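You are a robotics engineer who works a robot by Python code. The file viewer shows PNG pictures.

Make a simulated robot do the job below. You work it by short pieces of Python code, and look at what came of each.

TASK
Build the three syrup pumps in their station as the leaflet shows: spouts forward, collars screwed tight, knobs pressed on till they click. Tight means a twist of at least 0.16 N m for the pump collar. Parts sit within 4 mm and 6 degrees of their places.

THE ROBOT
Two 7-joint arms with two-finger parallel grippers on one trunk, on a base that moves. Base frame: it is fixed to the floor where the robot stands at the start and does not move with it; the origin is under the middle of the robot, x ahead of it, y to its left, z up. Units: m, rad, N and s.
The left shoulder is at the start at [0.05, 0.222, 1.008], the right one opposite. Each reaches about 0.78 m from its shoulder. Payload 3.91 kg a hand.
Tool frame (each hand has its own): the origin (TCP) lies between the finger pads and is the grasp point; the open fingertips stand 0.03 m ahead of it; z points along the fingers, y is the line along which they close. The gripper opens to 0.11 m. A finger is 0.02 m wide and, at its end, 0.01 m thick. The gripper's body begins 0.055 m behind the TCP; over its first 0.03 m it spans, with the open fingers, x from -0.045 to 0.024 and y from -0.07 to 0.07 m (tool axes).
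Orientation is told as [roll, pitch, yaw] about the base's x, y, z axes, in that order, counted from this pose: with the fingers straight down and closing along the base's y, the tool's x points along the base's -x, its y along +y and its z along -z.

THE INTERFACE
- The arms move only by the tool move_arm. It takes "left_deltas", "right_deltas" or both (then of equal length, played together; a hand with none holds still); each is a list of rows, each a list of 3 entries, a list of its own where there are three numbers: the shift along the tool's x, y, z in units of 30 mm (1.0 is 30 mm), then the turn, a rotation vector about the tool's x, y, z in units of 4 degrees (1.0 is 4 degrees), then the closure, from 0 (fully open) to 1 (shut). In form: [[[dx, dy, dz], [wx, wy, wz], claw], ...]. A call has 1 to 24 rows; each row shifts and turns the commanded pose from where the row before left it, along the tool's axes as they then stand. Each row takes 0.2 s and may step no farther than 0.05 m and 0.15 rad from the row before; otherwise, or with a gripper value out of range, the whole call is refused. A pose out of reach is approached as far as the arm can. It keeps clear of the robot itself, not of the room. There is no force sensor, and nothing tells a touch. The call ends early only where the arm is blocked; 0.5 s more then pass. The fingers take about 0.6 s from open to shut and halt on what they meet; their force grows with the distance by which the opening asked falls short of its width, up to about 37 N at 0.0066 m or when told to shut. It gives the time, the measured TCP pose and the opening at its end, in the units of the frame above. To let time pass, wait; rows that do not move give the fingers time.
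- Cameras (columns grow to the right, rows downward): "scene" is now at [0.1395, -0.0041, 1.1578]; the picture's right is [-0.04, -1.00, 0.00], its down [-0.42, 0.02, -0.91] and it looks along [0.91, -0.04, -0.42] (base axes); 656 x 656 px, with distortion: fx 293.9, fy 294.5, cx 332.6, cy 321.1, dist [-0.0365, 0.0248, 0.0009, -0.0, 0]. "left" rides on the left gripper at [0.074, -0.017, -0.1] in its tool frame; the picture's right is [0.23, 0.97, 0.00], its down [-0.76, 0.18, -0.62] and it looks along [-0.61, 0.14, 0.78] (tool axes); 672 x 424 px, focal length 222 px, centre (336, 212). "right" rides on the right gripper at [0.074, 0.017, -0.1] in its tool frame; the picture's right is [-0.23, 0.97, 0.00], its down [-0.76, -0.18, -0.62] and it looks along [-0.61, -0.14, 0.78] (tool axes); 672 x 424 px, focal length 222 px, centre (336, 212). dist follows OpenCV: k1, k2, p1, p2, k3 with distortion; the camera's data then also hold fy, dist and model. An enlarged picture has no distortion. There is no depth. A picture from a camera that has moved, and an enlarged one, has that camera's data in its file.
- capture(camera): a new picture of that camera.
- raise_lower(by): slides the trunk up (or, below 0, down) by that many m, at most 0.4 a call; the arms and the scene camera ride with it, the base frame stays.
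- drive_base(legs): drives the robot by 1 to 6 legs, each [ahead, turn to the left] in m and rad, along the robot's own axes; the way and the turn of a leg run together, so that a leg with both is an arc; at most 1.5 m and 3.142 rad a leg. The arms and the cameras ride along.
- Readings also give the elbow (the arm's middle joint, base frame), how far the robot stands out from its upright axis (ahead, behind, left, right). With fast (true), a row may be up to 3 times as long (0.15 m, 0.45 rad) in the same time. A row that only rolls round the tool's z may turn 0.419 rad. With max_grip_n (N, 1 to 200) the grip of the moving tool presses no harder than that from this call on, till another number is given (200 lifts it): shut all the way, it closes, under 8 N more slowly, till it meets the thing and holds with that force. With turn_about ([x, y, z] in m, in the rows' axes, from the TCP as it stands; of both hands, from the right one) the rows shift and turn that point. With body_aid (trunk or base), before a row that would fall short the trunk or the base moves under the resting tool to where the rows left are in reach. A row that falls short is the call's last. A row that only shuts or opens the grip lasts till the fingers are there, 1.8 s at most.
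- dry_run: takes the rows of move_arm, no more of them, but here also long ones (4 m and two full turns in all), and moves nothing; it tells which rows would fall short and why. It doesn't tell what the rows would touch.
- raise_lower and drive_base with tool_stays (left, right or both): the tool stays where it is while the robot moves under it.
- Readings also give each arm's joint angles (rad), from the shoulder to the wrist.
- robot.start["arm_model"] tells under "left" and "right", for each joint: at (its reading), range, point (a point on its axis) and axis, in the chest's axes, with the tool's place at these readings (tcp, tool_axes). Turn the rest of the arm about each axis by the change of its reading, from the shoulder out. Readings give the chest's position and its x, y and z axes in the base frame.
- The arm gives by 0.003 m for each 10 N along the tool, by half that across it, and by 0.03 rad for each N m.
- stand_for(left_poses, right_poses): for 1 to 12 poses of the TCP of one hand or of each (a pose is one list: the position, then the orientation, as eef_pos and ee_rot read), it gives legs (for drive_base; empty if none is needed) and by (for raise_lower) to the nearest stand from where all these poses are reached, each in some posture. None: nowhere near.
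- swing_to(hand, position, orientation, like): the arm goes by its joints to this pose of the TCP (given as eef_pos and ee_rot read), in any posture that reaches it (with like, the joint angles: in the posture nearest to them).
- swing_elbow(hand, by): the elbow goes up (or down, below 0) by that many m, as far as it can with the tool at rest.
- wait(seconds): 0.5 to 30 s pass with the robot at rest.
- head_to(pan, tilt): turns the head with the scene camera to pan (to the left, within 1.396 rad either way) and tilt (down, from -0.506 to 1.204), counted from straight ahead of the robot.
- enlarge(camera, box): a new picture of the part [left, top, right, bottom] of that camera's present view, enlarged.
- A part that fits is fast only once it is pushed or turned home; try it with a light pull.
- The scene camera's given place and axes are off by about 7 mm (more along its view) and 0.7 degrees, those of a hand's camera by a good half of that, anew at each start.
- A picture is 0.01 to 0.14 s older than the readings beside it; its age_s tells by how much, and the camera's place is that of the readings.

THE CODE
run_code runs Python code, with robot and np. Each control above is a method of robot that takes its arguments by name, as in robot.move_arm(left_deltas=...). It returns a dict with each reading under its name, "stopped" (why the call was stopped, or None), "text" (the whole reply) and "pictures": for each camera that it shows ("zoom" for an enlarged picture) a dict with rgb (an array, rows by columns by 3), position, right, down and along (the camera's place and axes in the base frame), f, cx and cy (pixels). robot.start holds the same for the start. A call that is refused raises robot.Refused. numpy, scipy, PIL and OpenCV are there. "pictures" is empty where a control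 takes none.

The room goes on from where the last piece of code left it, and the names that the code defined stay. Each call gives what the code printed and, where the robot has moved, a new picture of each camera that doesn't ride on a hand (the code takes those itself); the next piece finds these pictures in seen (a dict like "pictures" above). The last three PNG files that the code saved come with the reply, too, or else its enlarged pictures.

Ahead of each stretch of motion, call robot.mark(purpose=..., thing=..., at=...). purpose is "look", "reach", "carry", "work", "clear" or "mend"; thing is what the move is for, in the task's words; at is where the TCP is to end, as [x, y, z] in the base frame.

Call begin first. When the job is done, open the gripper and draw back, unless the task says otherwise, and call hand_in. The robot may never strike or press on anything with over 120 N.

Request:
begin()

```text
The code runs in /workdir/runs/start0.
t: 0.0
left_eef_pos: [0.5215, 0.211, 1.0226]
left_ee_rot: [0.0, 0.002, -0.001]
left_opening: 0.1097
left_joint angles: [1.866, 0.532, -1.349, 1.147, 1.663, -2.011, 0.665]
left_elbow: [0.304, 0.3547, 1.0895]
right_eef_pos: [0.1767, -0.4439, 1.005]
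right_ee_rot: [0.0, 0.0, -0.002]
right_opening: 0.11
right_joint angles: [1.939, -0.113, 1.08, 2.136, 0.965, 1.782, 0.958]
right_elbow: [0.322, -0.208, 1.122]
trunk travel left (down, up): [-0.25, 0.232]
robot x, y, heading: [0.0012, -0.0003, 0.0]
stands out: [0.568, 0.293, 0.424, 0.514]
chest position: [-0.0001, -0.0008, 1.0076]
chest axes: [[1.0, 0.0, 0.0], [0.0, 1.0, 0.0], [0.0, 0.0, 1.0]]
head pan, tilt: [-0.042, 0.436]
at 0 s; pictures: scene
```

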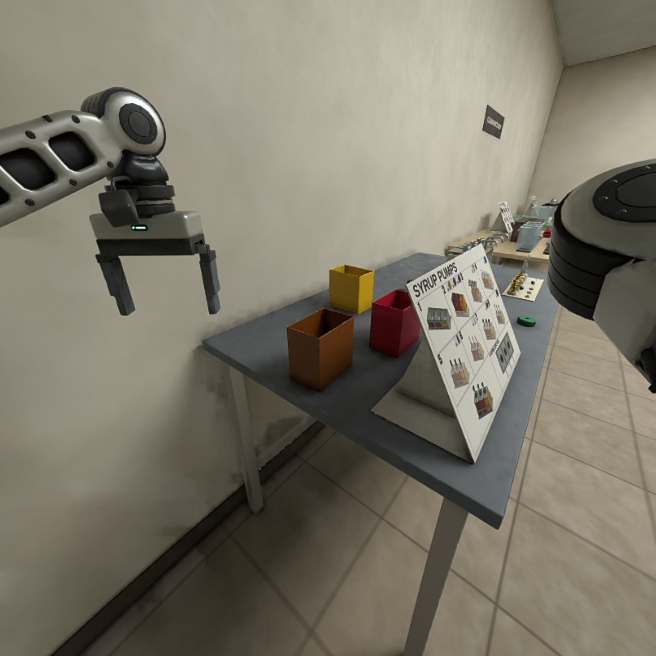

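```python
import json
from PIL import Image
s=robot.start
for k,v in s.items():
    if k!='pictures': print(k, v if k!='text' else '')
print({k:{a:b for a,b in v.items() if a!='rgb'} for k,v in s['pictures'].items()})
r=robot.enlarge(camera='scene',box=[380,230,560,470])
print(r['text'])
Image.fromarray(r['pictures']['zoom']['rgb']).save('z1.png')
r=robot.enlarge(camera='scene',box=[440,180,600,340])
Image.fromarray(r['pictures']['zoom']['rgb']).save('z2.png')
print({a:b for a,b in r['pictures']['zoom'].items() if a!='rgb'})
```

```text
stopped None
text 
t 0.0
left_eef_pos [0.5215, 0.211, 1.0226]
left_ee_rot [0.0, 0.002, -0.001]
left_opening 0.1097
left_joint angles [1.866, 0.532, -1.349, 1.147, 1.663, -2.011, 0.665]
left_elbow [0.304, 0.3547, 1.0895]
right_eef_pos [0.1767, -0.4439, 1.005]
right_ee_rot [0.0, 0.0, -0.002]
right_opening 0.11
right_joint angles [1.939, -0.113, 1.08, 2.136, 0.965, 1.782, 0.958]
right_elbow [0.322, -0.208, 1.122]
trunk travel left (down, up) [-0.25, 0.232]
robot x, y, heading [0.0012, -0.0003, 0.0]
stands out [0.568, 0.293, 0.424, 0.514]
chest position [-0.0001, -0.0008, 1.0076]
chest axes [[1.0, 0.0, 0.0], [0.0, 1.0, 0.0], [0.0, 0.0, 1.0]]
head pan, tilt [-0.042, 0.436]
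arm_model {'left': {'at': [1.86558, 0.53163, -1.34966, 1.14738, 1.66278, -2.0101, 0.66514], 'range': [[-1.15192, 2.96706], [-0.40143, 2.56563], [-2.56563, 2.56563], [0.03491, 2.51327], [-2.86234, 2.86234], [-2.00713, 2.00713], [-3.00197, 3.00197]], 'point': [[0.05, 0.1578, 0.0], [0.05, 0.2222, 0.0], [0.1236, 0.2675, 0.0224], [0.3037, 0.3563, 0.0816], [0.381, 0.321, 0.1224], [0.5205, 0.2116, 0.2057], [0.5205, 0.2116, 0.1507]], 'axis': [[0.0, -1.0, 0.0], [-0.2905, 0.0, 0.9569], [-0.8248, -0.5069, -0.2504], [0.3898, -0.1891, -0.9013], [-0.7123, 0.5584, -0.4252], [-0.617, -0.787, 0.0001], [0.0001, 0.0001, 1.0]], 'slides': [False, False, False, False, False, False, False], 'tcp': [0.5205, 0.2116, 0.0157], 'tool_axes': [[-1.0, -0.0002, 0.0001], [-0.0002, 1.0, -0.0001], [-0.0001, -0.0001, -1.0]]}, 'right': {'at': [1.93889, -0.11257, 1.08018, 2.13576, 0.96534, 1.78198, 0.95888], 'range': [[-1.15192, 2.96706], [-0.40143, 2.56563], [-2.56563, 2.56563], [0.03491, 2.51327], [-2.86234, 2.86234], [-2.00713, 2.00713], [-3.00197, 3.00197]], 'point': [[0.05, -0.1578, 0.0], [0.05, -0.2222, 0.0], [0.1328, -0.2122, 0.0319], [0.3244, -0.2063, 0.1159], [0.2874, -0.2876, 0.1464], [0.1775, -0.4443, 0.1875], [0.1775, -0.4443, 0.1325]], 'axis': [[0.0, -1.0, 0.0], [0.3599, 0.0, -0.933], [0.9271, 0.1123, 0.3576], [0.3668, -0.4682, -0.8039], [-0.5615, -0.8004, 0.2099], [0.8186, -0.5743, 0.0], [-0.0001, -0.0002, -1.0]], 'slides': [False, False, False, False, False, False, False], 'tcp': [0.1774, -0.4444, -0.0025], 'tool_axes': [[-1.0, -0.0002, 0.0001], [-0.0002, 1.0, -0.0002], [-0.0001, -0.0002, -1.0]]}}
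{'scene': {'position': array([ 0.1395, -0.0041,  1.1578]), 'right': array([-0.0413, -0.9991,  0.    ]), 'down': array([-0.4215,  0.0174, -0.9067]), 'along': array([ 0.9059, -0.0375, -0.4219]), 'f': 293.9, 'cx': 332.6, 'cy': 321.1, 'fy': 294.5, 'dist': array([-0.0365,  0.0248,  0.0009, -0.    ,  0.    ]), 'model': 'radial', 'age_s': 0.117}, 'right': {'position': array([ 0.1053, -0.4275,  1.1055]), 'right': array([2.274e-01, 9.738e-01, 6.000e-04]), 'down': array([ 0.7612, -0.1781,  0.6236]), 'along': array([ 0.6074, -0.1412, -0.7817]), 'f': 222.1, 'cx': 336.0, 'cy': 212.0, 'age_s': 0.122}, 'left': {'position': array([0.4458, 0.1947, 1.1244]), 'right': array([-2.268e-01,  9.739e-01,  4.000e-04]), 'down': array([0.7623, 0.1773, 0.6224]), 'along': array([ 0.6061,  0.1416, -0.7827]), 'f': 222.1, 'cx': 336.0, 'cy': 212.0, 'age_s': 0.095}}
2.70 times; it has an f, cx and cy of its own
{'position': array([ 0.1395, -0.0041,  1.1578]), 'right': array([-0.0413, -0.9991,  0.    ]), 'down': array([-0.4215,  0.0174, -0.9067]), 'along': array([ 0.9059, -0.0375, -0.4219]), 'f': 1182.3, 'cx': -434.2, 'cy': 577.4, 'age_s': 0.117}
at 0 s; pictures: z1.png, z2.png
```

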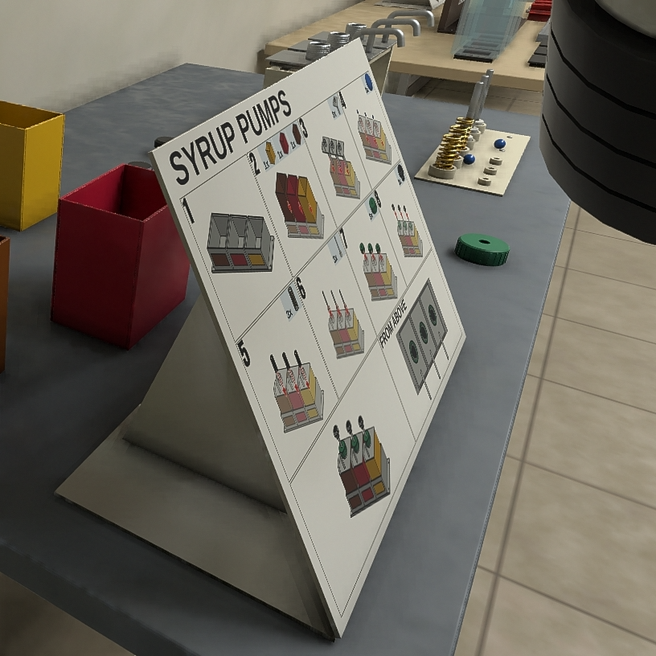

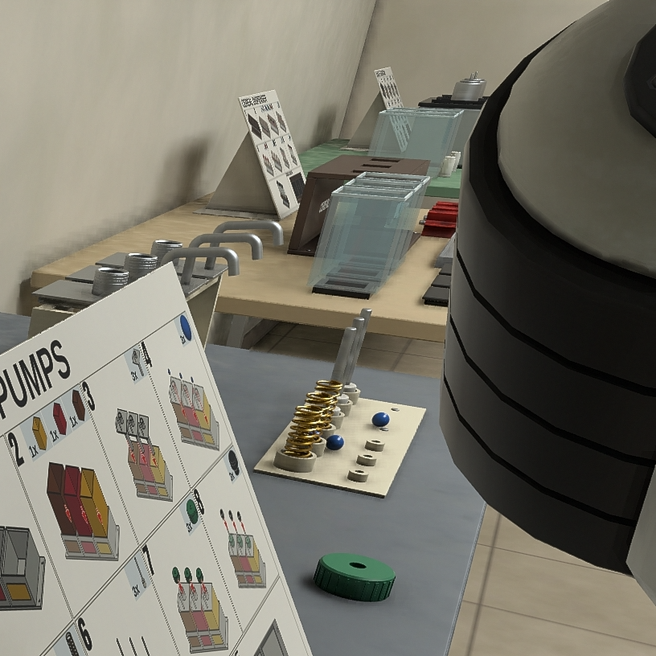

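```python
import cv2
from scipy.spatial.transform import Rotation as Rot
np.set_printoptions(precision=4,suppress=True,linewidth=150)
def ray(p,u,v):
    if 'dist' in p and p['dist'] is not None:
        K=np.array([[p['f'],0,p['cx']],[0,p.get('fy',p['f']),p['cy']],[0,0,1]])
        x,y=cv2.undistortPoints(np.array([[[u,v]]],float),K,np.array(p['dist'],float))[0,0]
    else:
        x=(u-p['cx'])/p['f'];y=(v-p['cy'])/p.get('fy',p['f'])
    d=np.array(p['right'])*x+np.array(p['down'])*y+np.array(p['along'])
    return np.array(p['position']),d/np.linalg.norm(d)
def onz(p,u,v,z):
    o,d=ray(p,u,v);return o+d*(z-o[2])/d[2]
def proj(p,X):
    X=np.atleast_2d(X)-np.array(p['position'])
    c=np.stack([X@p['right'],X@p['down'],X@p['along']],1)
    if 'dist' in p and p['dist'] is not None:
        K=np.array([[p['f'],0,p['cx']],[0,p.get('fy',p['f']),p['cy']],[0,0,1]])
        return cv2.projectPoints(c,np.zeros(3),np.zeros(3),K,np.array(p['dist'],float))[0][:,0]
    return np.stack([p['cx']+p['f']*c[:,0]/c[:,2],p['cy']+p.get('fy',p['f'])*c[:,1]/c[:,2]],1)
def tri(obs):
    A=np.zeros((3,3));b=np.zeros(3)
    for p,u,v in obs:
        o,d=ray(p,u,v);M=np.eye(3)-np.outer(d,d);A+=M;b+=M@o
    X=np.linalg.solve(A,b)
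    res=[]
    for p,u,v in obs:
        o,d=ray(p,u,v);res.append(np.linalg.norm(np.cross(X-o,d)))
    return X,np.array(res)
def save(p,n,scale=1):
    im=Image.fromarray(p['rgb'])
    if scale!=1: im=im.resize((int(im.width*scale),int(im.height*scale)),Image.LANCZOS)
    im.save(n)
P0=s['pictures']['scene']
print('back leg foot',onz(P0,256,513,0))
for z in (0.7,0.75,0.8,0.85):
    print(z,[onz(P0,*q,z) for q in [(203,341),(502,516),(555,310),(416,253),(235,365)]])
print('wall', onz(P0,75,650,0), onz(P0,322,428,0))
save(s['pictures']['right'],'r.png');save(s['pictures']['left'],'l.png')
```

```text
back leg foot [0.866  0.2655 0.    ]
0.7 [array([0.9877, 0.3814, 0.7   ]), array([ 0.4064, -0.275 ,  0.7   ]), array([ 1.1936, -0.9559,  0.7   ]), array([ 2.2912, -0.7121,  0.7   ]), array([0.8429, 0.2408, 0.7   ])]
0.75 [array([0.8951, 0.3393, 0.75  ]), array([ 0.3772, -0.2454,  0.75  ]), array([ 1.0784, -0.8519,  0.75  ]), array([ 2.0562, -0.6348,  0.75  ]), array([0.7661, 0.2141, 0.75  ])]
0.8 [array([0.8025, 0.2972, 0.8   ]), array([ 0.3481, -0.2159,  0.8   ]), array([ 0.9633, -0.748 ,  0.8   ]), array([ 1.8212, -0.5574,  0.8   ]), array([0.6893, 0.1873, 0.8   ])]
0.85 [array([0.7098, 0.2551, 0.85  ]), array([ 0.3189, -0.1863,  0.85  ]), array([ 0.8482, -0.644 ,  0.85  ]), array([ 1.5862, -0.4801,  0.85  ]), array([0.6124, 0.1606, 0.85  ])]
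wall [0.5353 0.6834 0.    ] [1.2999 0.0036 0.    ]
at 0 s; pictures: r.png, l.png
```

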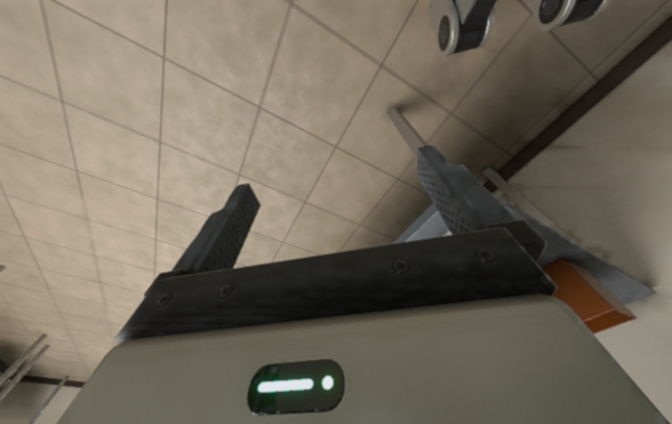

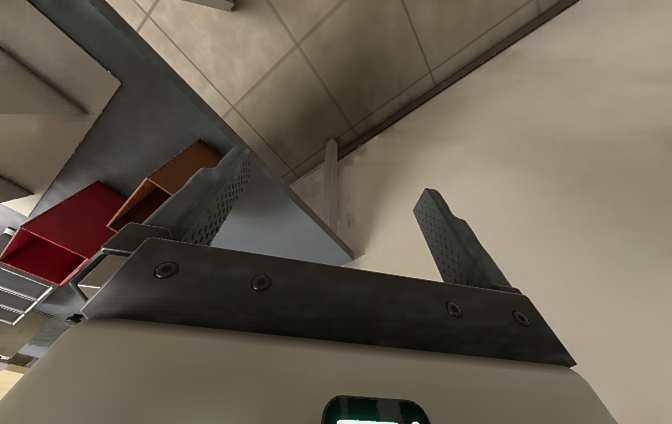

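```python
PL=s['pictures']['left'];PR=s['pictures']['right']
print(tri([(P0,202.5,341),(PL,353,259)]))
print(tri([(P0,202.5,341),(PL,353,259),(PR,655,291)]))
print(onz(PL,332,140,0), onz(PR,393,110,0), onz(PR,487,170,0))
```

```text
(array([0.8662, 0.3323, 0.763 ]), array([0.0046, 0.0046]))
(array([0.8802, 0.3384, 0.7506]), array([0.0071, 0.0035, 0.0043]))
[0.8605 0.2707 0.    ] [ 0.4326 -0.2303  0.    ] [0.8651 0.2543 0.    ]
at 0 s; pictures: none, as the robot has not moved
```

```python
robot.mark(purpose='look',thing='floor in front of the table',at=[0.1767,-0.4439,1.005])
r=robot.head_to(pan=-1.2,tilt=0.6)
print(r['text'])
```

```text
t: 1.8
left_eef_pos: [0.5215, 0.211, 1.0226]
left_ee_rot: [0.0, 0.002, -0.001]
left_opening: 0.1097
left_joint angles: [1.866, 0.532, -1.349, 1.147, 1.663, -2.011, 0.665]
left_elbow: [0.304, 0.3547, 1.0895]
right_eef_pos: [0.1768, -0.4439, 1.005]
right_ee_rot: [0.0, 0.0, -0.002]
right_opening: 0.11
right_joint angles: [1.939, -0.113, 1.08, 2.136, 0.965, 1.782, 0.958]
right_elbow: [0.322, -0.208, 1.122]
trunk travel left (down, up): [-0.25, 0.232]
robot x, y, heading: [0.0012, -0.0003, 0.0]
stands out: [0.568, 0.293, 0.424, 0.514]
chest position: [-0.0001, -0.0008, 1.0076]
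chest axes: [[1.0, 0.0, 0.0], [0.0, 1.0, 0.0], [0.0, 0.0, 1.0]]
head pan, tilt: [-1.201, 0.6]
at 2 s; pictures: scene
```

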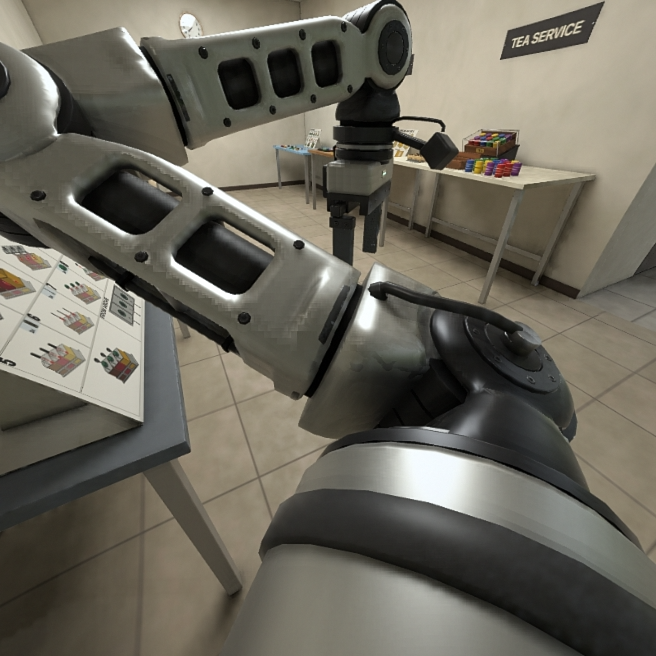

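```python
P1=seen['scene']
F=np.array([0.371,-0.24]);a=np.radians(-40.9);U=np.array([np.cos(a),np.sin(a)]);V=np.array([-U[1],U[0]])
def uv(X): X=np.array(X);return np.array([(X[:2]-F)@U,(X[:2]-F)@V,X[2] if len(X)>2 else 0])
print('corner',tri([(P0,502,516),(P1,189,441)]))
print('leaf bottom',tri([(P0,474,463),(P1,143,425)]))
for n,q in dict(tea_leg=(484,302),wall=(580,297),wall2=(654,270),leg=(236,592),leg2=(186,338)).items(): print(n,uv(onz(P1,*q,0)))
for n,q in dict(leafBL=(474,463),leafBR=(521,360),foot=(371,411),brown=(320,391),brown2=(290,374),red=(396,357),yellow=(357,314),collar=(526,324),tray1=(503,296),tray2=(534,301),tray3=(544,279),br=(416,253)).items(): print(n,uv(onz(P0,*q,0.76)))
# leaflet top left: on the plane u=const
o,d=ray(P0,407,281);u0=uv(onz(P0,474,463,0.76))[0]
t=(u0-uv(o)[0])/(d[:2]@U);print('leaf top',uv(o+t*d),o+t*d)
print('robot',uv([0,0,0]))
r=robot.enlarge(camera='scene',box=[0,220,200,420]);save(r['pictures']['zoom'],'z1.png')
```

```text
corner (array([ 0.4031, -0.2717,  0.7036]), array([0.0013, 0.0013]))
leaf bottom (array([ 0.468 , -0.2525,  0.7389]), array([0.0017, 0.0017]))
tea_leg [ 0.8388 -2.0112 -0.    ]
wall [ 0.534  -2.7604  0.    ]
wall2 [ 0.4986 -3.9121  0.    ]
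leg [0.0387 0.0508 0.    ]
leg2 [1.4237 0.0562 0.    ]
leafBL [0.0631 0.0527 0.76  ]
leafBR [0.4543 0.0434 0.76  ]
foot [0.0629 0.2439 0.76  ]
brown [0.0476 0.3612 0.76  ]
brown2 [0.051  0.4559 0.76  ]
red [0.2708 0.2983 0.76  ]
yellow [0.4353 0.5301 0.76  ]
collar [0.706  0.0652 0.76  ]
tray1 [0.9472 0.1766 0.76  ]
tray2 [0.9612 0.0716 0.76  ]
tray3 [1.3311 0.072  0.76  ]
br [1.4866 0.7859 0.76  ]
leaf top [0.0631 0.1997 1.0296] [ 0.5494 -0.1304  1.0296]
robot [-0.4376 -0.0615  0.    ]
at 2 s; pictures: z1.png
```

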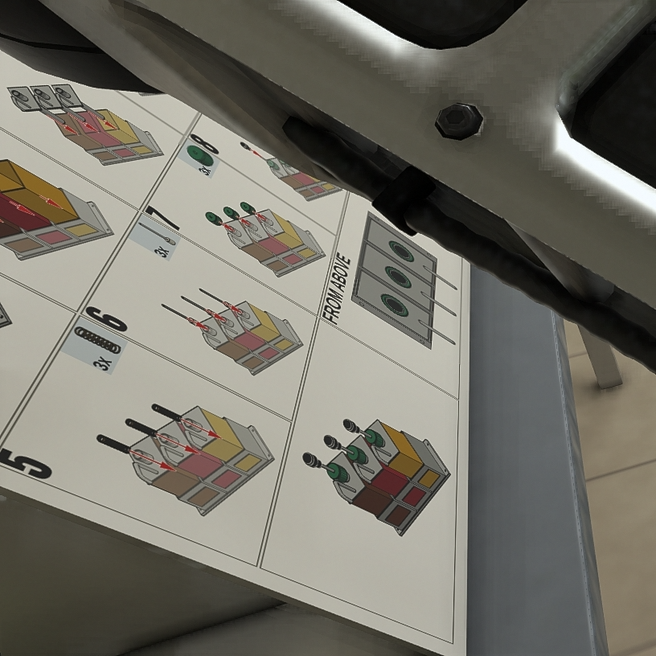

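```python
robot.mark(purpose='look',thing='parts on the table',at=[0.5215,0.211,1.24])
r=robot.raise_lower(by=0.22)
r=robot.head_to(pan=-0.2,tilt=0.5)
print(r['text'])
r=robot.enlarge(camera='scene',box=[270,230,510,470]);save(r['pictures']['zoom'],'z1.png');Z2=r['pictures']['zoom']
```

```text
t: 6.7
left_eef_pos: [0.5195, 0.212, 1.2419]
left_ee_rot: [0.0, 0.002, -0.001]
left_opening: 0.1097
left_joint angles: [1.862, 0.532, -1.342, 1.148, 1.658, -2.014, 0.667]
left_elbow: [0.3035, 0.3577, 1.308]
right_eef_pos: [0.1776, -0.4434, 1.2249]
right_ee_rot: [0.0, 0.0, -0.002]
right_opening: 0.11
right_joint angles: [1.937, -0.112, 1.08, 2.136, 0.965, 1.784, 0.958]
right_elbow: [0.3221, -0.2063, 1.3465]
trunk travel left (down, up): [-0.47, 0.012]
robot x, y, heading: [0.0012, -0.0003, 0.0]
stands out: [0.568, 0.293, 0.425, 0.514]
chest position: [-0.0002, 0.0003, 1.2279]
chest axes: [[1.0, 0.0, 0.0], [0.0, 1.0, 0.0], [0.0, 0.0, 1.0]]
head pan, tilt: [-0.201, 0.497]
at 7 s; pictures: scene, z1.png
```

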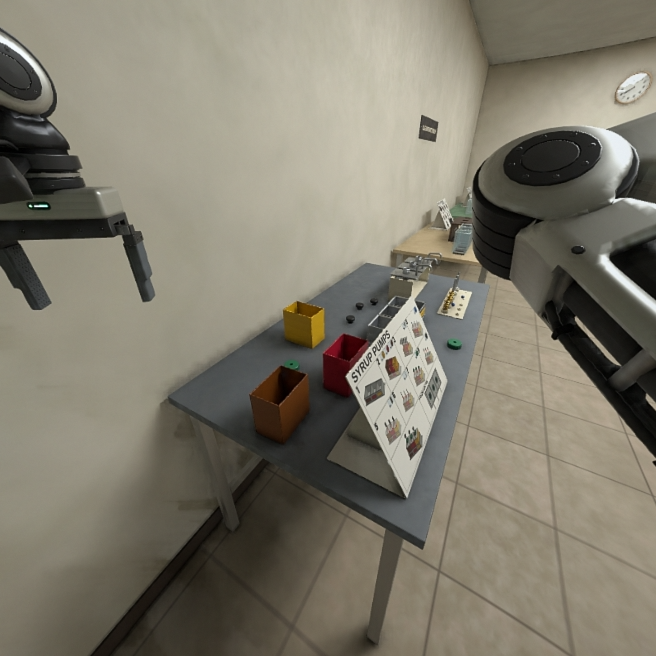

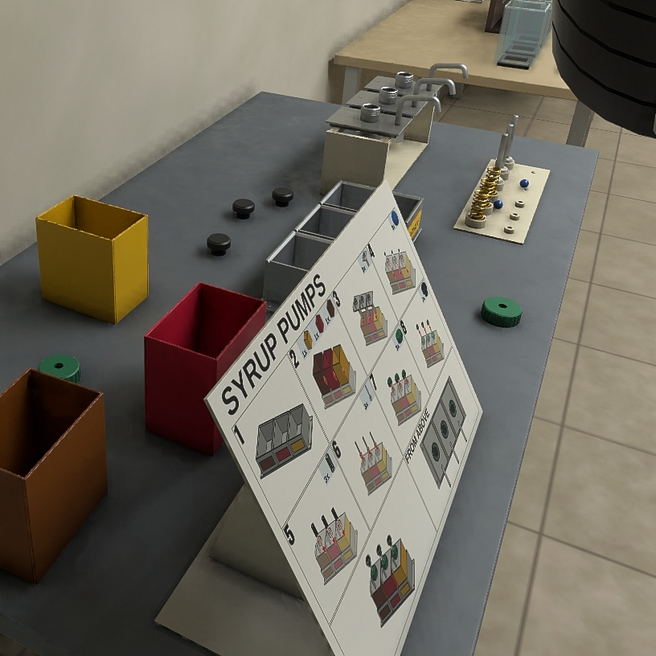

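```python
P2=seen['scene']
print('rear corner',tri([(P0,202.5,341),(P2,167.5,399)]))
print('front corner',tri([(P0,502,516),(P2,424,539)]))
print('leaf bottom',tri([(P0,474,463),(P2,406,499)]))
print('brown bottom',tri([(P0,320,391),(P2,283,444)]))
for n,q in dict(k1=(218,250),k2=(243,215),k3=(282,203),c1=(60,375),c2=(502,318),st=(266,310),st2=(422,235),rack=(320,185),rack2=(385,200),yel=(115,322),yel2=(42,302),yel3=(146,297),red=(213,455),red2=(148,430),tray=(454,228),tray2=(523,244),tray3=(550,169),corner=(598,151),corner2=(262,92)).items(): print(n,uv(onz(Z2,*q,0.76)))
r=robot.enlarge(camera='scene',box=[335,290,455,500]);Z3=r['pictures']['zoom'];save(Z3,'z1.png',1.5)
r=robot.enlarge(camera='scene',box=[375,235,485,345]);Z4=r['pictures']['zoom'];save(Z4,'z2.png',1.5)
```

```text
rear corner (array([0.8466, 0.3193, 0.7761]), array([0.0006, 0.0006]))
front corner (array([ 0.3836, -0.2496,  0.7413]), array([0.0017, 0.0017]))
leaf bottom (array([ 0.4507, -0.2386,  0.7639]), array([0.0007, 0.0007]))
brown bottom (array([0.6362, 0.0021, 0.7658]), array([0.0004, 0.0004]))
k1 [0.6941 0.4972 0.76  ]
k2 [0.8305 0.516  0.76  ]
k3 [0.9099 0.4754 0.76  ]
c1 [0.3046 0.5239 0.76  ]
c2 [0.7105 0.0651 0.76  ]
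st [0.5683 0.3592 0.76  ]
st2 [0.9078 0.2241 0.76  ]
rack [1.0198 0.4434 0.76  ]
rack2 [1.0138 0.317  0.76  ]
yel [0.438  0.5286 0.76  ]
yel2 [0.4299 0.648  0.76  ]
yel3 [0.5148 0.5248 0.76  ]
red [0.2716 0.2938 0.76  ]
red2 [0.2714 0.3762 0.76  ]
tray [0.9604 0.1832 0.76  ]
tray2 [0.9566 0.0726 0.76  ]
tray3 [1.3175 0.0735 0.76  ]
corner [ 1.4707 -0.0017  0.76  ]
corner2 [1.5003 0.7726 0.76  ]
at 7 s; pictures: z1.png, z2.png
```

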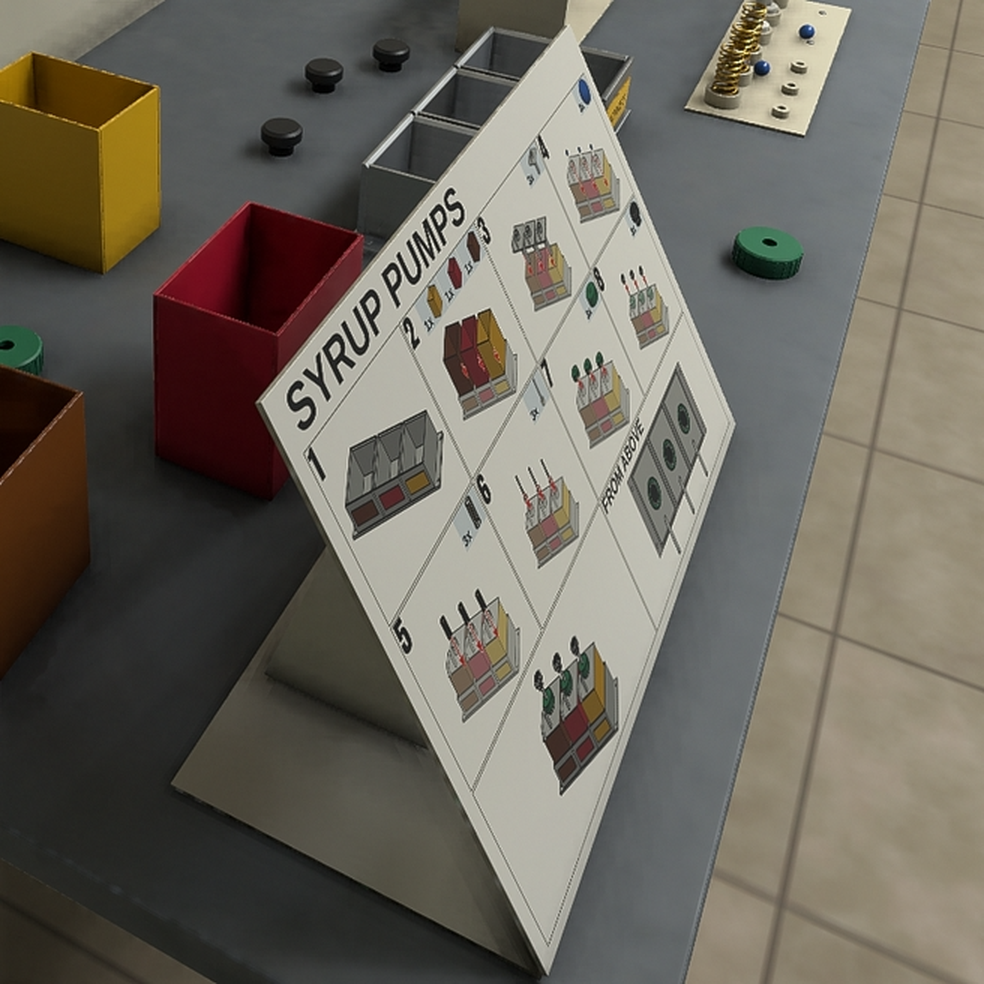

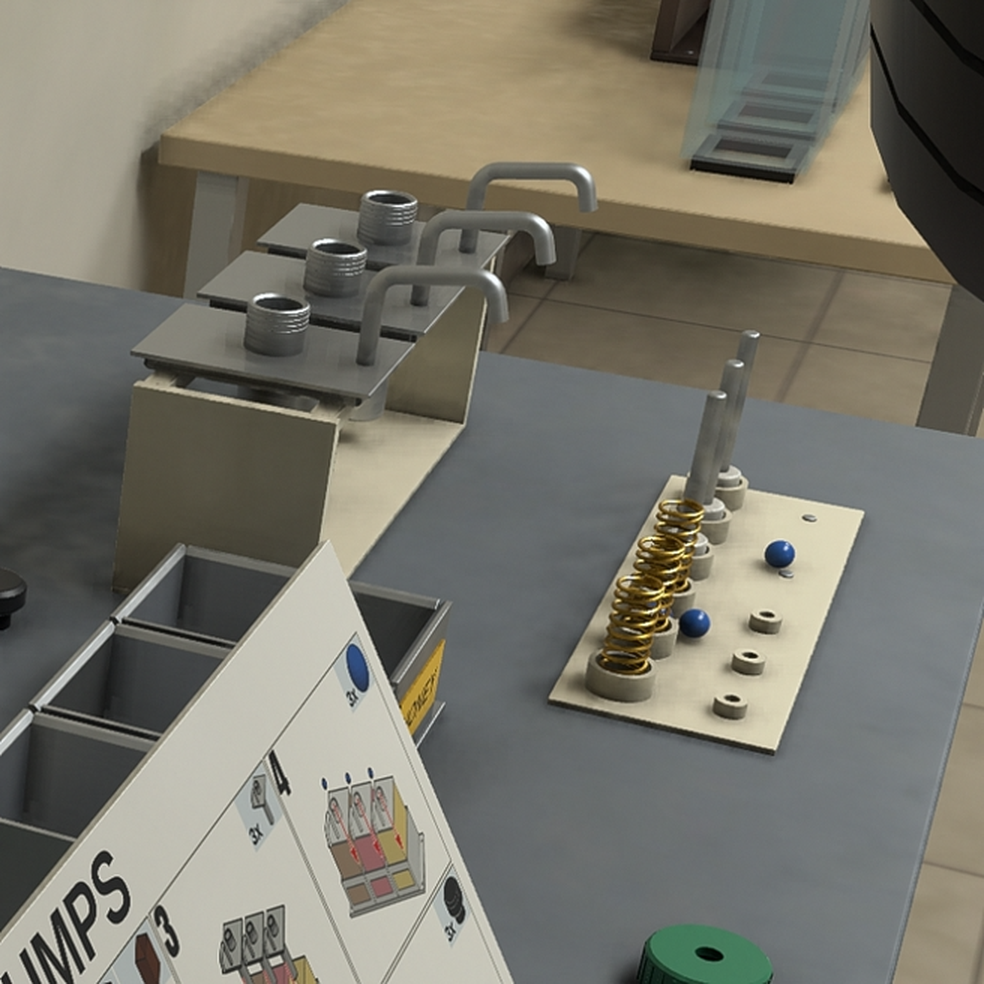

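```python
L1=robot.capture(camera='left')['pictures']['left'];save(L1,'l.png',1.5)
r=robot.enlarge(camera='left',box=[0,60,280,340]);LZ=r['pictures']['zoom'];save(LZ,'z1.png',1.5)
r=robot.enlarge(camera='scene',box=[235,290,395,450]);Z5=r['pictures']['zoom'];save(Z5,'z2.png',1.5)
```

```text
at 7 s; pictures: l.png, z1.png, z2.png
```

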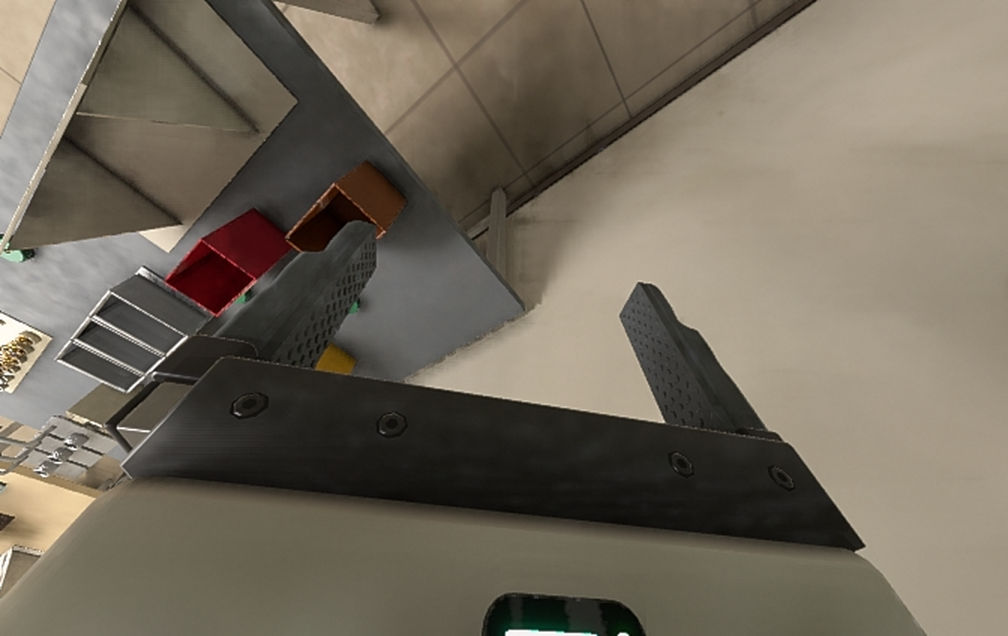

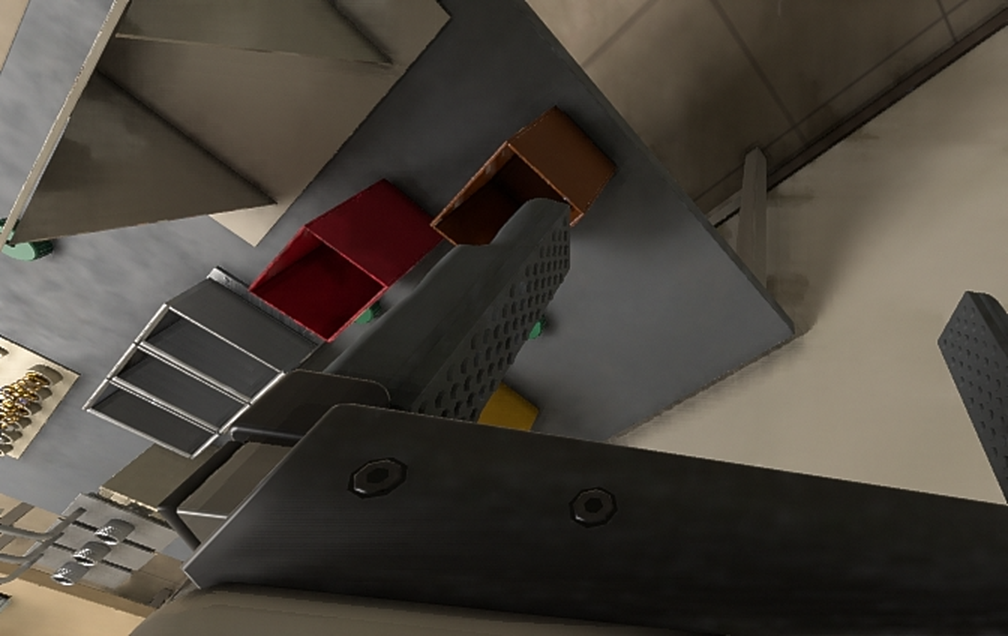

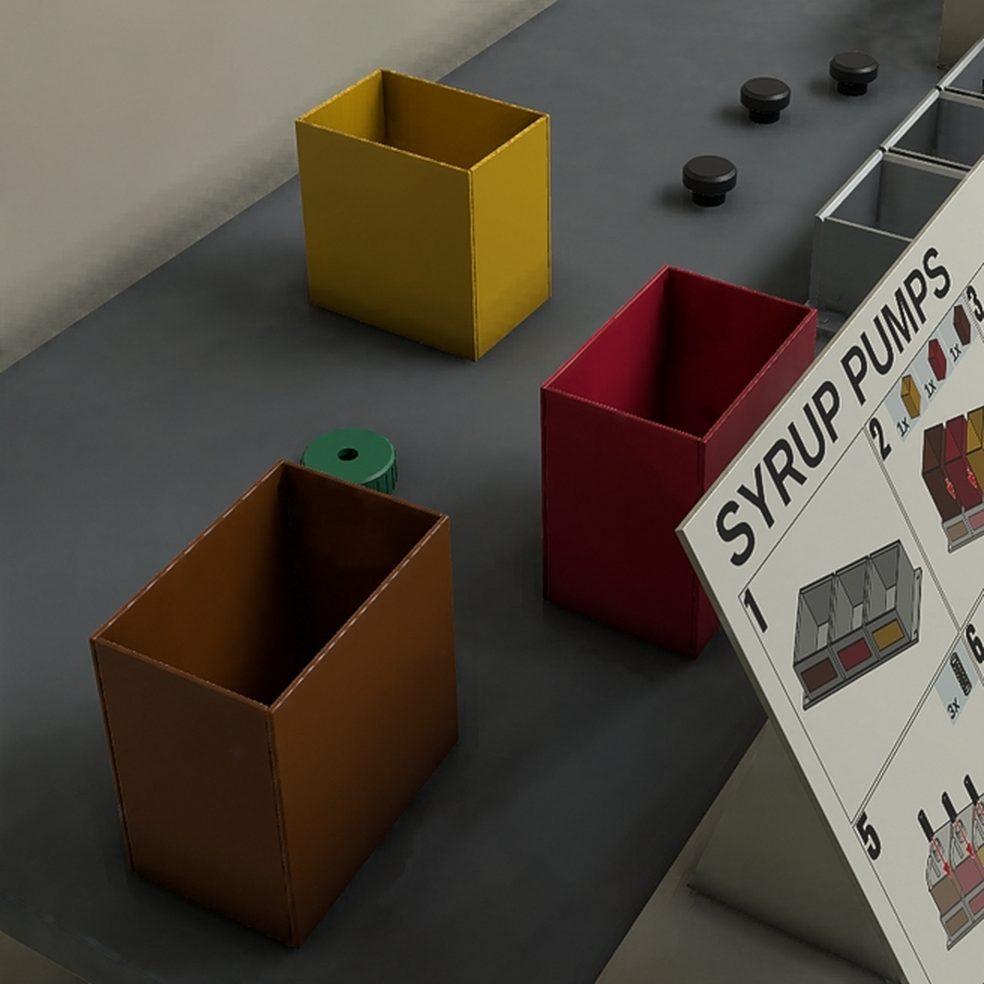

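```python
def zoom(cam,box): return robot.enlarge(camera=cam,box=[int(round(b)) for b in box])['pictures']['zoom']
Za=zoom('scene',[342,290,452,400]);Zb=zoom('scene',[342,395,452,505])
# leaflet plane
BL=onz(Z3,543/1.5,975/1.5,0.765);BR=onz(Z3,735/1.5,427/1.5,0.765)
e1=(BR-BL)/np.linalg.norm(BR-BL)
o,d=ray(Z3,258/1.5,402/1.5);t=((BL-o)@e1)/(d@e1);TL=o+t*d
print(uv(BL),uv(BR),uv(TL),np.linalg.norm(BR-BL),np.linalg.norm(TL-BL))
def rectify(ps,O,ex,ey,W,H):
    jj,ii=np.meshgrid(np.arange(W)/W,np.arange(H)/H)
    X=O+jj[...,None]*ex+ii[...,None]*ey
    out=np.zeros((H,W,3),np.uint8)
    for p in ps:
        q=proj(p,X.reshape(-1,3)).reshape(H,W,2).astype(np.float32)
        im=cv2.remap(p['rgb'],q[...,0],q[...,1],cv2.INTER_CUBIC)
        h,w=p['rgb'].shape[:2]
        m=(q[...,0]>1)&(q[...,0]<w-2)&(q[...,1]>1)&(q[...,1]<h-2)
        out[m]=im[m]
    return out
Image.fromarray(rectify([Za,Zb],TL,BR-BL,BL-TL,1400,1100)).save('leaf.png')
```

```text
[0.0599 0.0543 0.765 ] [0.4812 0.0501 0.765 ] [0.0613 0.2016 1.024 ] 0.42134059871065943 0.2979646524428269
at 7 s; pictures: leaf.png
```

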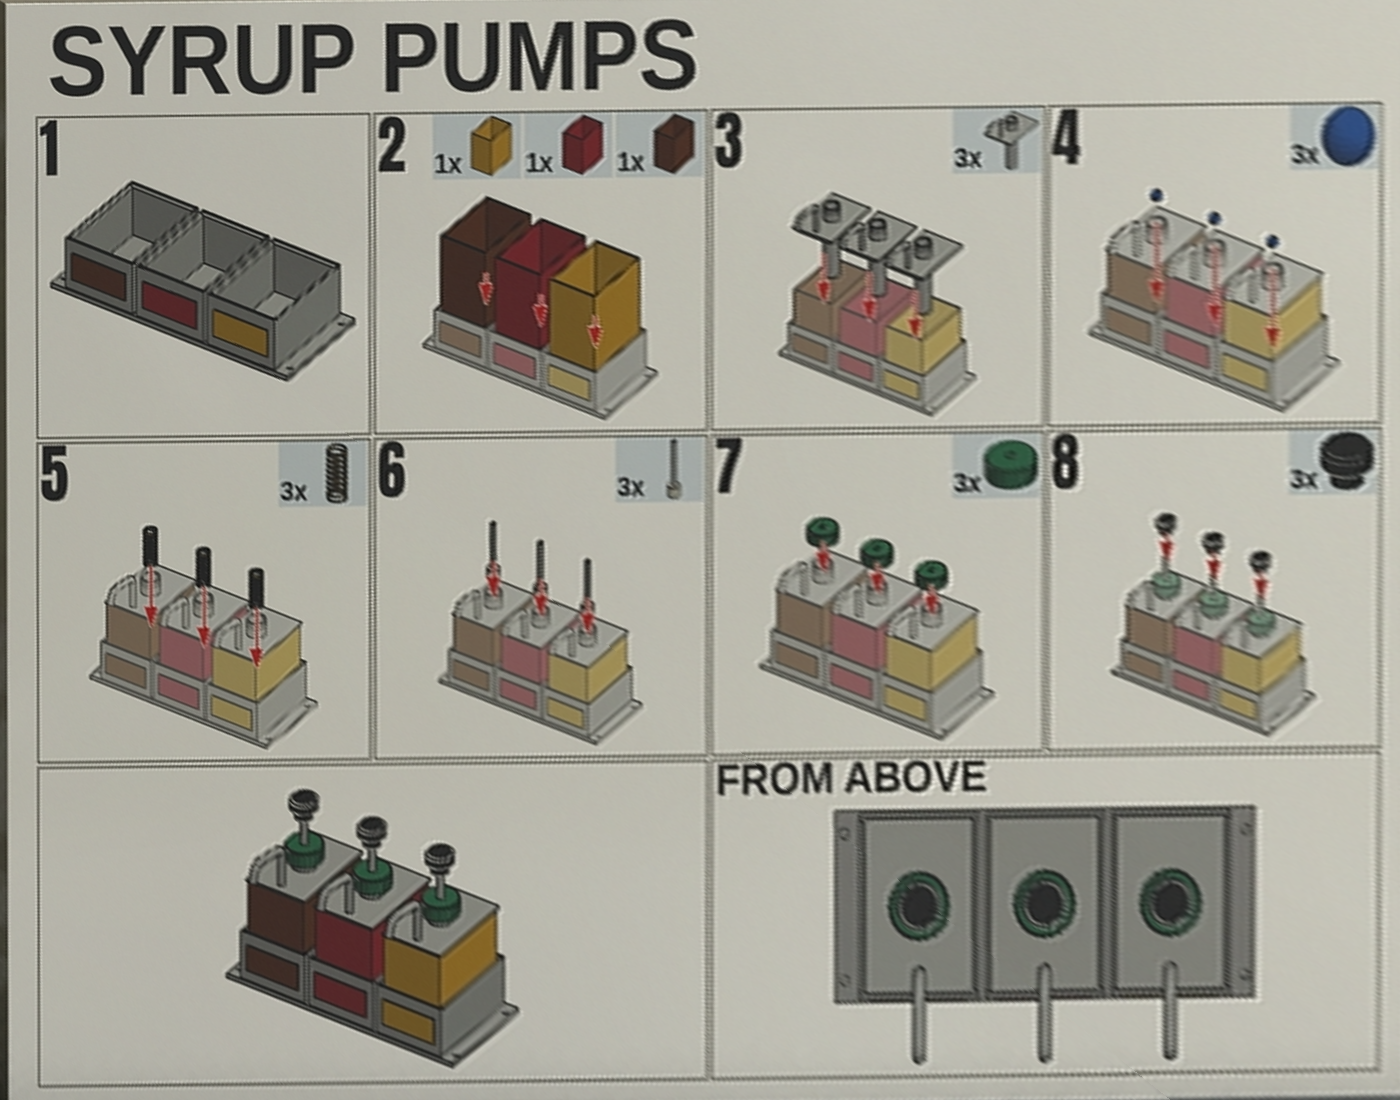

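```python
import time
from scipy.optimize import least_squares
ZT=0.765
def fitjar(p,tops,bots,x0,dims=None):
    # tops: 4 px corners in order (cyclic), bots: dict idx->px
    def model(x):
        cx,cy,a,L,W,H=x
        c=np.array([[L/2,W/2],[L/2,-W/2],[-L/2,-W/2],[-L/2,W/2]])@np.array([[np.cos(a),np.sin(a)],[-np.sin(a),np.cos(a)]])+[cx,cy]
        return np.c_[c,np.full(4,ZT+H)],np.c_[c,np.full(4,ZT)]
    def res(x):
        T,B=model(x);r=[(proj(p,T[i])[0]-np.array(q)) for i,q in tops.items()]+[(proj(p,B[i])[0]-np.array(q)) for i,q in bots.items()]
        return np.concatenate(r)
    sol=least_squares(res,x0);return sol.x,np.abs(sol.fun).max()
d=lambda D:{k:np.array(v)/1.5 for k,v in D.items()}
jb=fitjar(Z5,d({0:(281,460),1:(448,514),2:(272,712),3:(90,639)}),d({1:(458,740),2:(296,949),3:(132,868)}),[0.7,0,-0.7,0.12,0.08,0.12])
jr=fitjar(Z5,d({0:(667,266),1:(817,307),2:(703,441),3:(541,390)}),d({2:(697,659),3:(546,599)}),[0.8,-0.2,-0.7,0.12,0.08,0.12])
jy=fitjar(Z5,d({0:(296,120),1:(381,70),2:(550,115),3:(470,172)}),d({0:(311,303),2:(551,297),3:(474,361)}),[1.1,-0.1,0.9,0.12,0.08,0.12])
for j in (jb,jr,jy): print(j,uv([*j[0][:2],0]),np.degrees(j[0][2])+40.9)
print('c1',uv(onz(Z5,348/1.5,455/1.5,ZT+0.02)),'c3',uv(onz(LZ,370/1.5,315/1.5,ZT+0.01)),uv(onz(LZ,535/1.5,327/1.5,ZT+0.01)))
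AM=s['arm_model']
def fk(h,q,full=False):
    m=AM[h];R=np.eye(3);t=np.zeros(3);pts=[];axs=[]
    for i in range(7):
        ax=np.array(m['axis'][i]);ax=ax/np.linalg.norm(ax);pt=np.array(m['point'][i])
        pts.append(R@pt+t);axs.append(R@ax)
        Ri=Rot.from_rotvec(ax*(q[i]-m['at'][i])).as_matrix()
        t=R@(pt-Ri@pt)+t;R=R@Ri
    p=R@np.array(m['tcp'])+t;Rt=R@np.array(m['tool_axes']).T
    return (p,Rt,np.array(pts),np.array(axs)) if full else (p,Rt)
R0=np.diag([-1.,1,-1])
def rpy2R(e): return Rot.from_euler('xyz',e).as_matrix()@R0
def R2rpy(R): return Rot.from_matrix(R@R0.T).as_euler('xyz')
def xy(u,v): return F+u*U+v*V
for nm,(u,v,z) in dict(yellow=(0.475,0.55,0.88),knob=(0.83,0.516,0.79),c1=(0.3,0.52,0.79),st=(0.74,0.29,0.95)).items():
    for h in ('left','right'):
        o=robot.stand_for(**{h+'_poses':[[*xy(u,v),z,0,0,0.857]]})
        print(nm,h,o['text'] if o else None)
```

```text
(array([ 0.7104, -0.0039, -0.6681,  0.1251,  0.0845,  0.1275]), np.float64(1.562756040858801)) [0.102  0.4006 0.    ] 2.6193540044958965
(array([ 0.8382, -0.2038, -0.7082,  0.128 ,  0.084 ,  0.1274]), np.float64(0.760878503948561)) [0.3294 0.3333 0.    ] 0.32288793204295985
(array([ 1.1093, -0.1084,  0.8249,  0.1267,  0.085 ,  0.1291]), np.float64(1.281934256219131)) [0.4719 0.5828 0.    ] 88.16447019854418
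c1 [0.2926 0.5149 0.785 ] c3 [0.4489 0.384  0.775 ] [0.2806 0.5309 0.775 ]
yellow left legs: [[0.0, 0.464], [0.5031, 0.0], [0.0, -2.035]]
by: -0.1
yellow right legs: [[0.0, 0.464], [0.5031, 0.0], [0.0, 0.059]]
by: -0.1
knob left legs: [[0.0, -0.829], [1.2209, 0.0], [0.0, 0.305]]
by: -0.2
knob right legs: [[0.0, -0.829], [1.2209, 0.0], [0.0, 2.4]]
by: -0.2
c1 left legs: [[0.0, 0.38], [0.4039, 0.0], [0.0, -1.428]]
by: -0.1
c1 right legs: [[0.0, 0.464], [0.5031, 0.0], [0.0, -0.464]]
by: -0.1
st left legs: [[0.0, -0.895], [0.9605, 0.0], [0.0, 0.895]]
by: -0.1
st right legs: [[0.0, -0.852], [0.7973, 0.0], [0.0, 1.899]]
by: -0.1
at 7 s; pictures: scene
```

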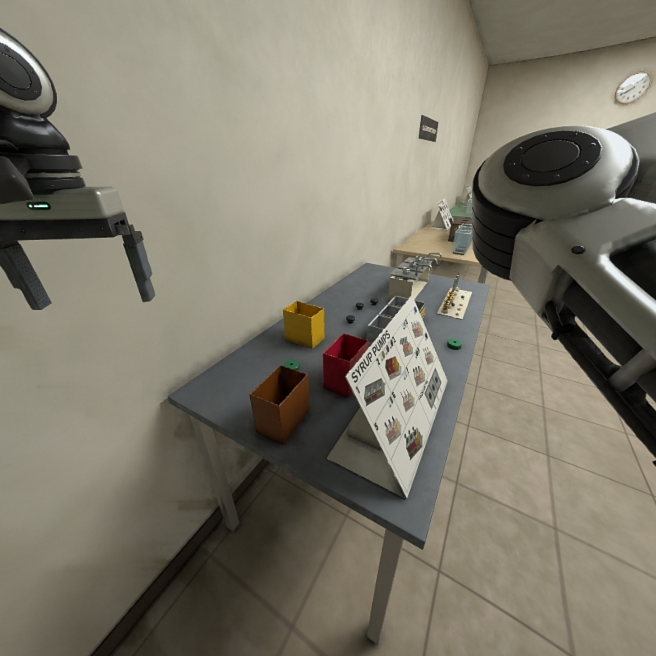

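```python
R1=robot.capture(camera='right')['pictures']['right'];save(R1,'r.png',1.5)
z=zoom('right',[380,0,672,185]);save(z,'z1.png',1.5)
for q4 in (0.035,0.2,0.4,0.6,0.8,1.0,1.5,2.0,2.5):
    q=np.array(AM['left']['at']);q[3]=q4
    p,Rt,pts,ax=fk('left',q,True);print(q4,np.linalg.norm(pts[5]-pts[1]),np.linalg.norm(pts[3]-pts[1]),np.linalg.norm(pts[5]-pts[3]))
for h in ('left','right'):
    p,Rt,pts,ax=fk(h,[0,0,0,0,0,0,0],True);print(h,p,'\n',Rt,'\n',pts,'\n',ax)
def standuv(o):
    x=np.array([0.0012,-0.0003]);th=0
    for a,t in o['legs']:
        x=x+a*np.array([np.cos(th+t/2),np.sin(th+t/2)]);th+=t
    return uv([*x,0])[:2],np.degrees(th)+40.9,o['by']
for v in (0.4,0.45,0.5,0.55,0.6,0.65,0.7):
    o=robot.stand_for(left_poses=[[*xy(0.6,v),0.85,0,0,0.857]],right_poses=[[*xy(1.04,v),0.85,0,0,0.857]])
    print(v,standuv(o) if o and o.get('legs') is not None else o)
```

```text
0.035 0.586274024137283 0.29833715826225876 0.2886886558214575
0.2 0.5867276495957771 0.29833715826225876 0.28868865582145753
0.4 0.5819298721579607 0.29833715826225876 0.28868865582145753
0.6 0.5713192746935717 0.29833715826225876 0.28868865582145753
0.8 0.5550019680125496 0.29833715826225876 0.2886886558214575
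1.0 0.5331411470276669 0.29833715826225876 0.28868865582145753
1.5 0.4558018236208993 0.29833715826225876 0.2886886558214575
2.0 0.35014531105234714 0.29833715826225876 0.28868865582145753
2.5 0.22277197794216916 0.29833715826225876 0.2886886558214576
left [ 0.0501  0.2221 -0.7757] 
 [[-1.      0.0001 -0.    ]
 [ 0.0001  1.     -0.0001]
 [ 0.     -0.0001 -1.    ]] 
 [[ 0.05    0.1578  0.    ]
 [ 0.05    0.2222  0.    ]
 [ 0.0501  0.2222 -0.0893]
 [ 0.07    0.2222 -0.2977]
 [ 0.05    0.2221 -0.3898]
 [ 0.05    0.2221 -0.5857]
 [ 0.05    0.2221 -0.6407]] 
 [[ 0.     -1.      0.    ]
 [ 1.      0.     -0.    ]
 [ 0.      0.      1.    ]
 [ 0.     -1.      0.0001]
 [ 0.0001  0.0001  1.    ]
 [-0.0001 -1.      0.0001]
 [ 0.      0.0001  1.    ]]
right [ 0.0499 -0.2223 -0.7756] 
 [[-1.     -0.0001  0.0001]
 [-0.0001  1.     -0.0001]
 [-0.0001 -0.0001 -1.    ]] 
 [[ 0.05   -0.1578  0.    ]
 [ 0.05   -0.2222  0.    ]
 [ 0.05   -0.2222 -0.0893]
 [ 0.0699 -0.2222 -0.2976]
 [ 0.05   -0.2222 -0.3899]
 [ 0.05   -0.2222 -0.5856]
 [ 0.05   -0.2222 -0.6406]] 
 [[ 0.     -1.      0.    ]
 [-1.      0.     -0.0001]
 [ 0.     -0.     -1.    ]
 [ 0.     -1.      0.    ]
 [ 0.0001 -0.0001 -1.    ]
 [ 0.     -1.      0.0001]
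 [ 0.0001 -0.0001 -1.    ]]
0.4 (array([ 0.8331, -0.1514]), np.float64(100.94597692971027), -0.2)
0.45 {'stopped': None, 'text': 'legs: None\nby: None', 'legs': None, 'by': None, 'pictures': {}}
0.5 {'stopped': None, 'text': 'legs: None\nby: None', 'legs': None, 'by': None, 'pictures': {}}
0.55 {'stopped': None, 'text': 'legs: None\nby: None', 'legs': None, 'by': None, 'pictures': {}}
0.6 {'stopped': None, 'text': 'legs: None\nby: None', 'legs': None, 'by': None, 'pictures': {}}
0.65 {'stopped': None, 'text': 'legs: None\nby: None', 'legs': None, 'by': None, 'pictures': {}}
0.7 {'stopped': None, 'text': 'legs: None\nby: None', 'legs': None, 'by': None, 'pictures': {}}
at 7 s; pictures: scene, r.png, z1.png
```

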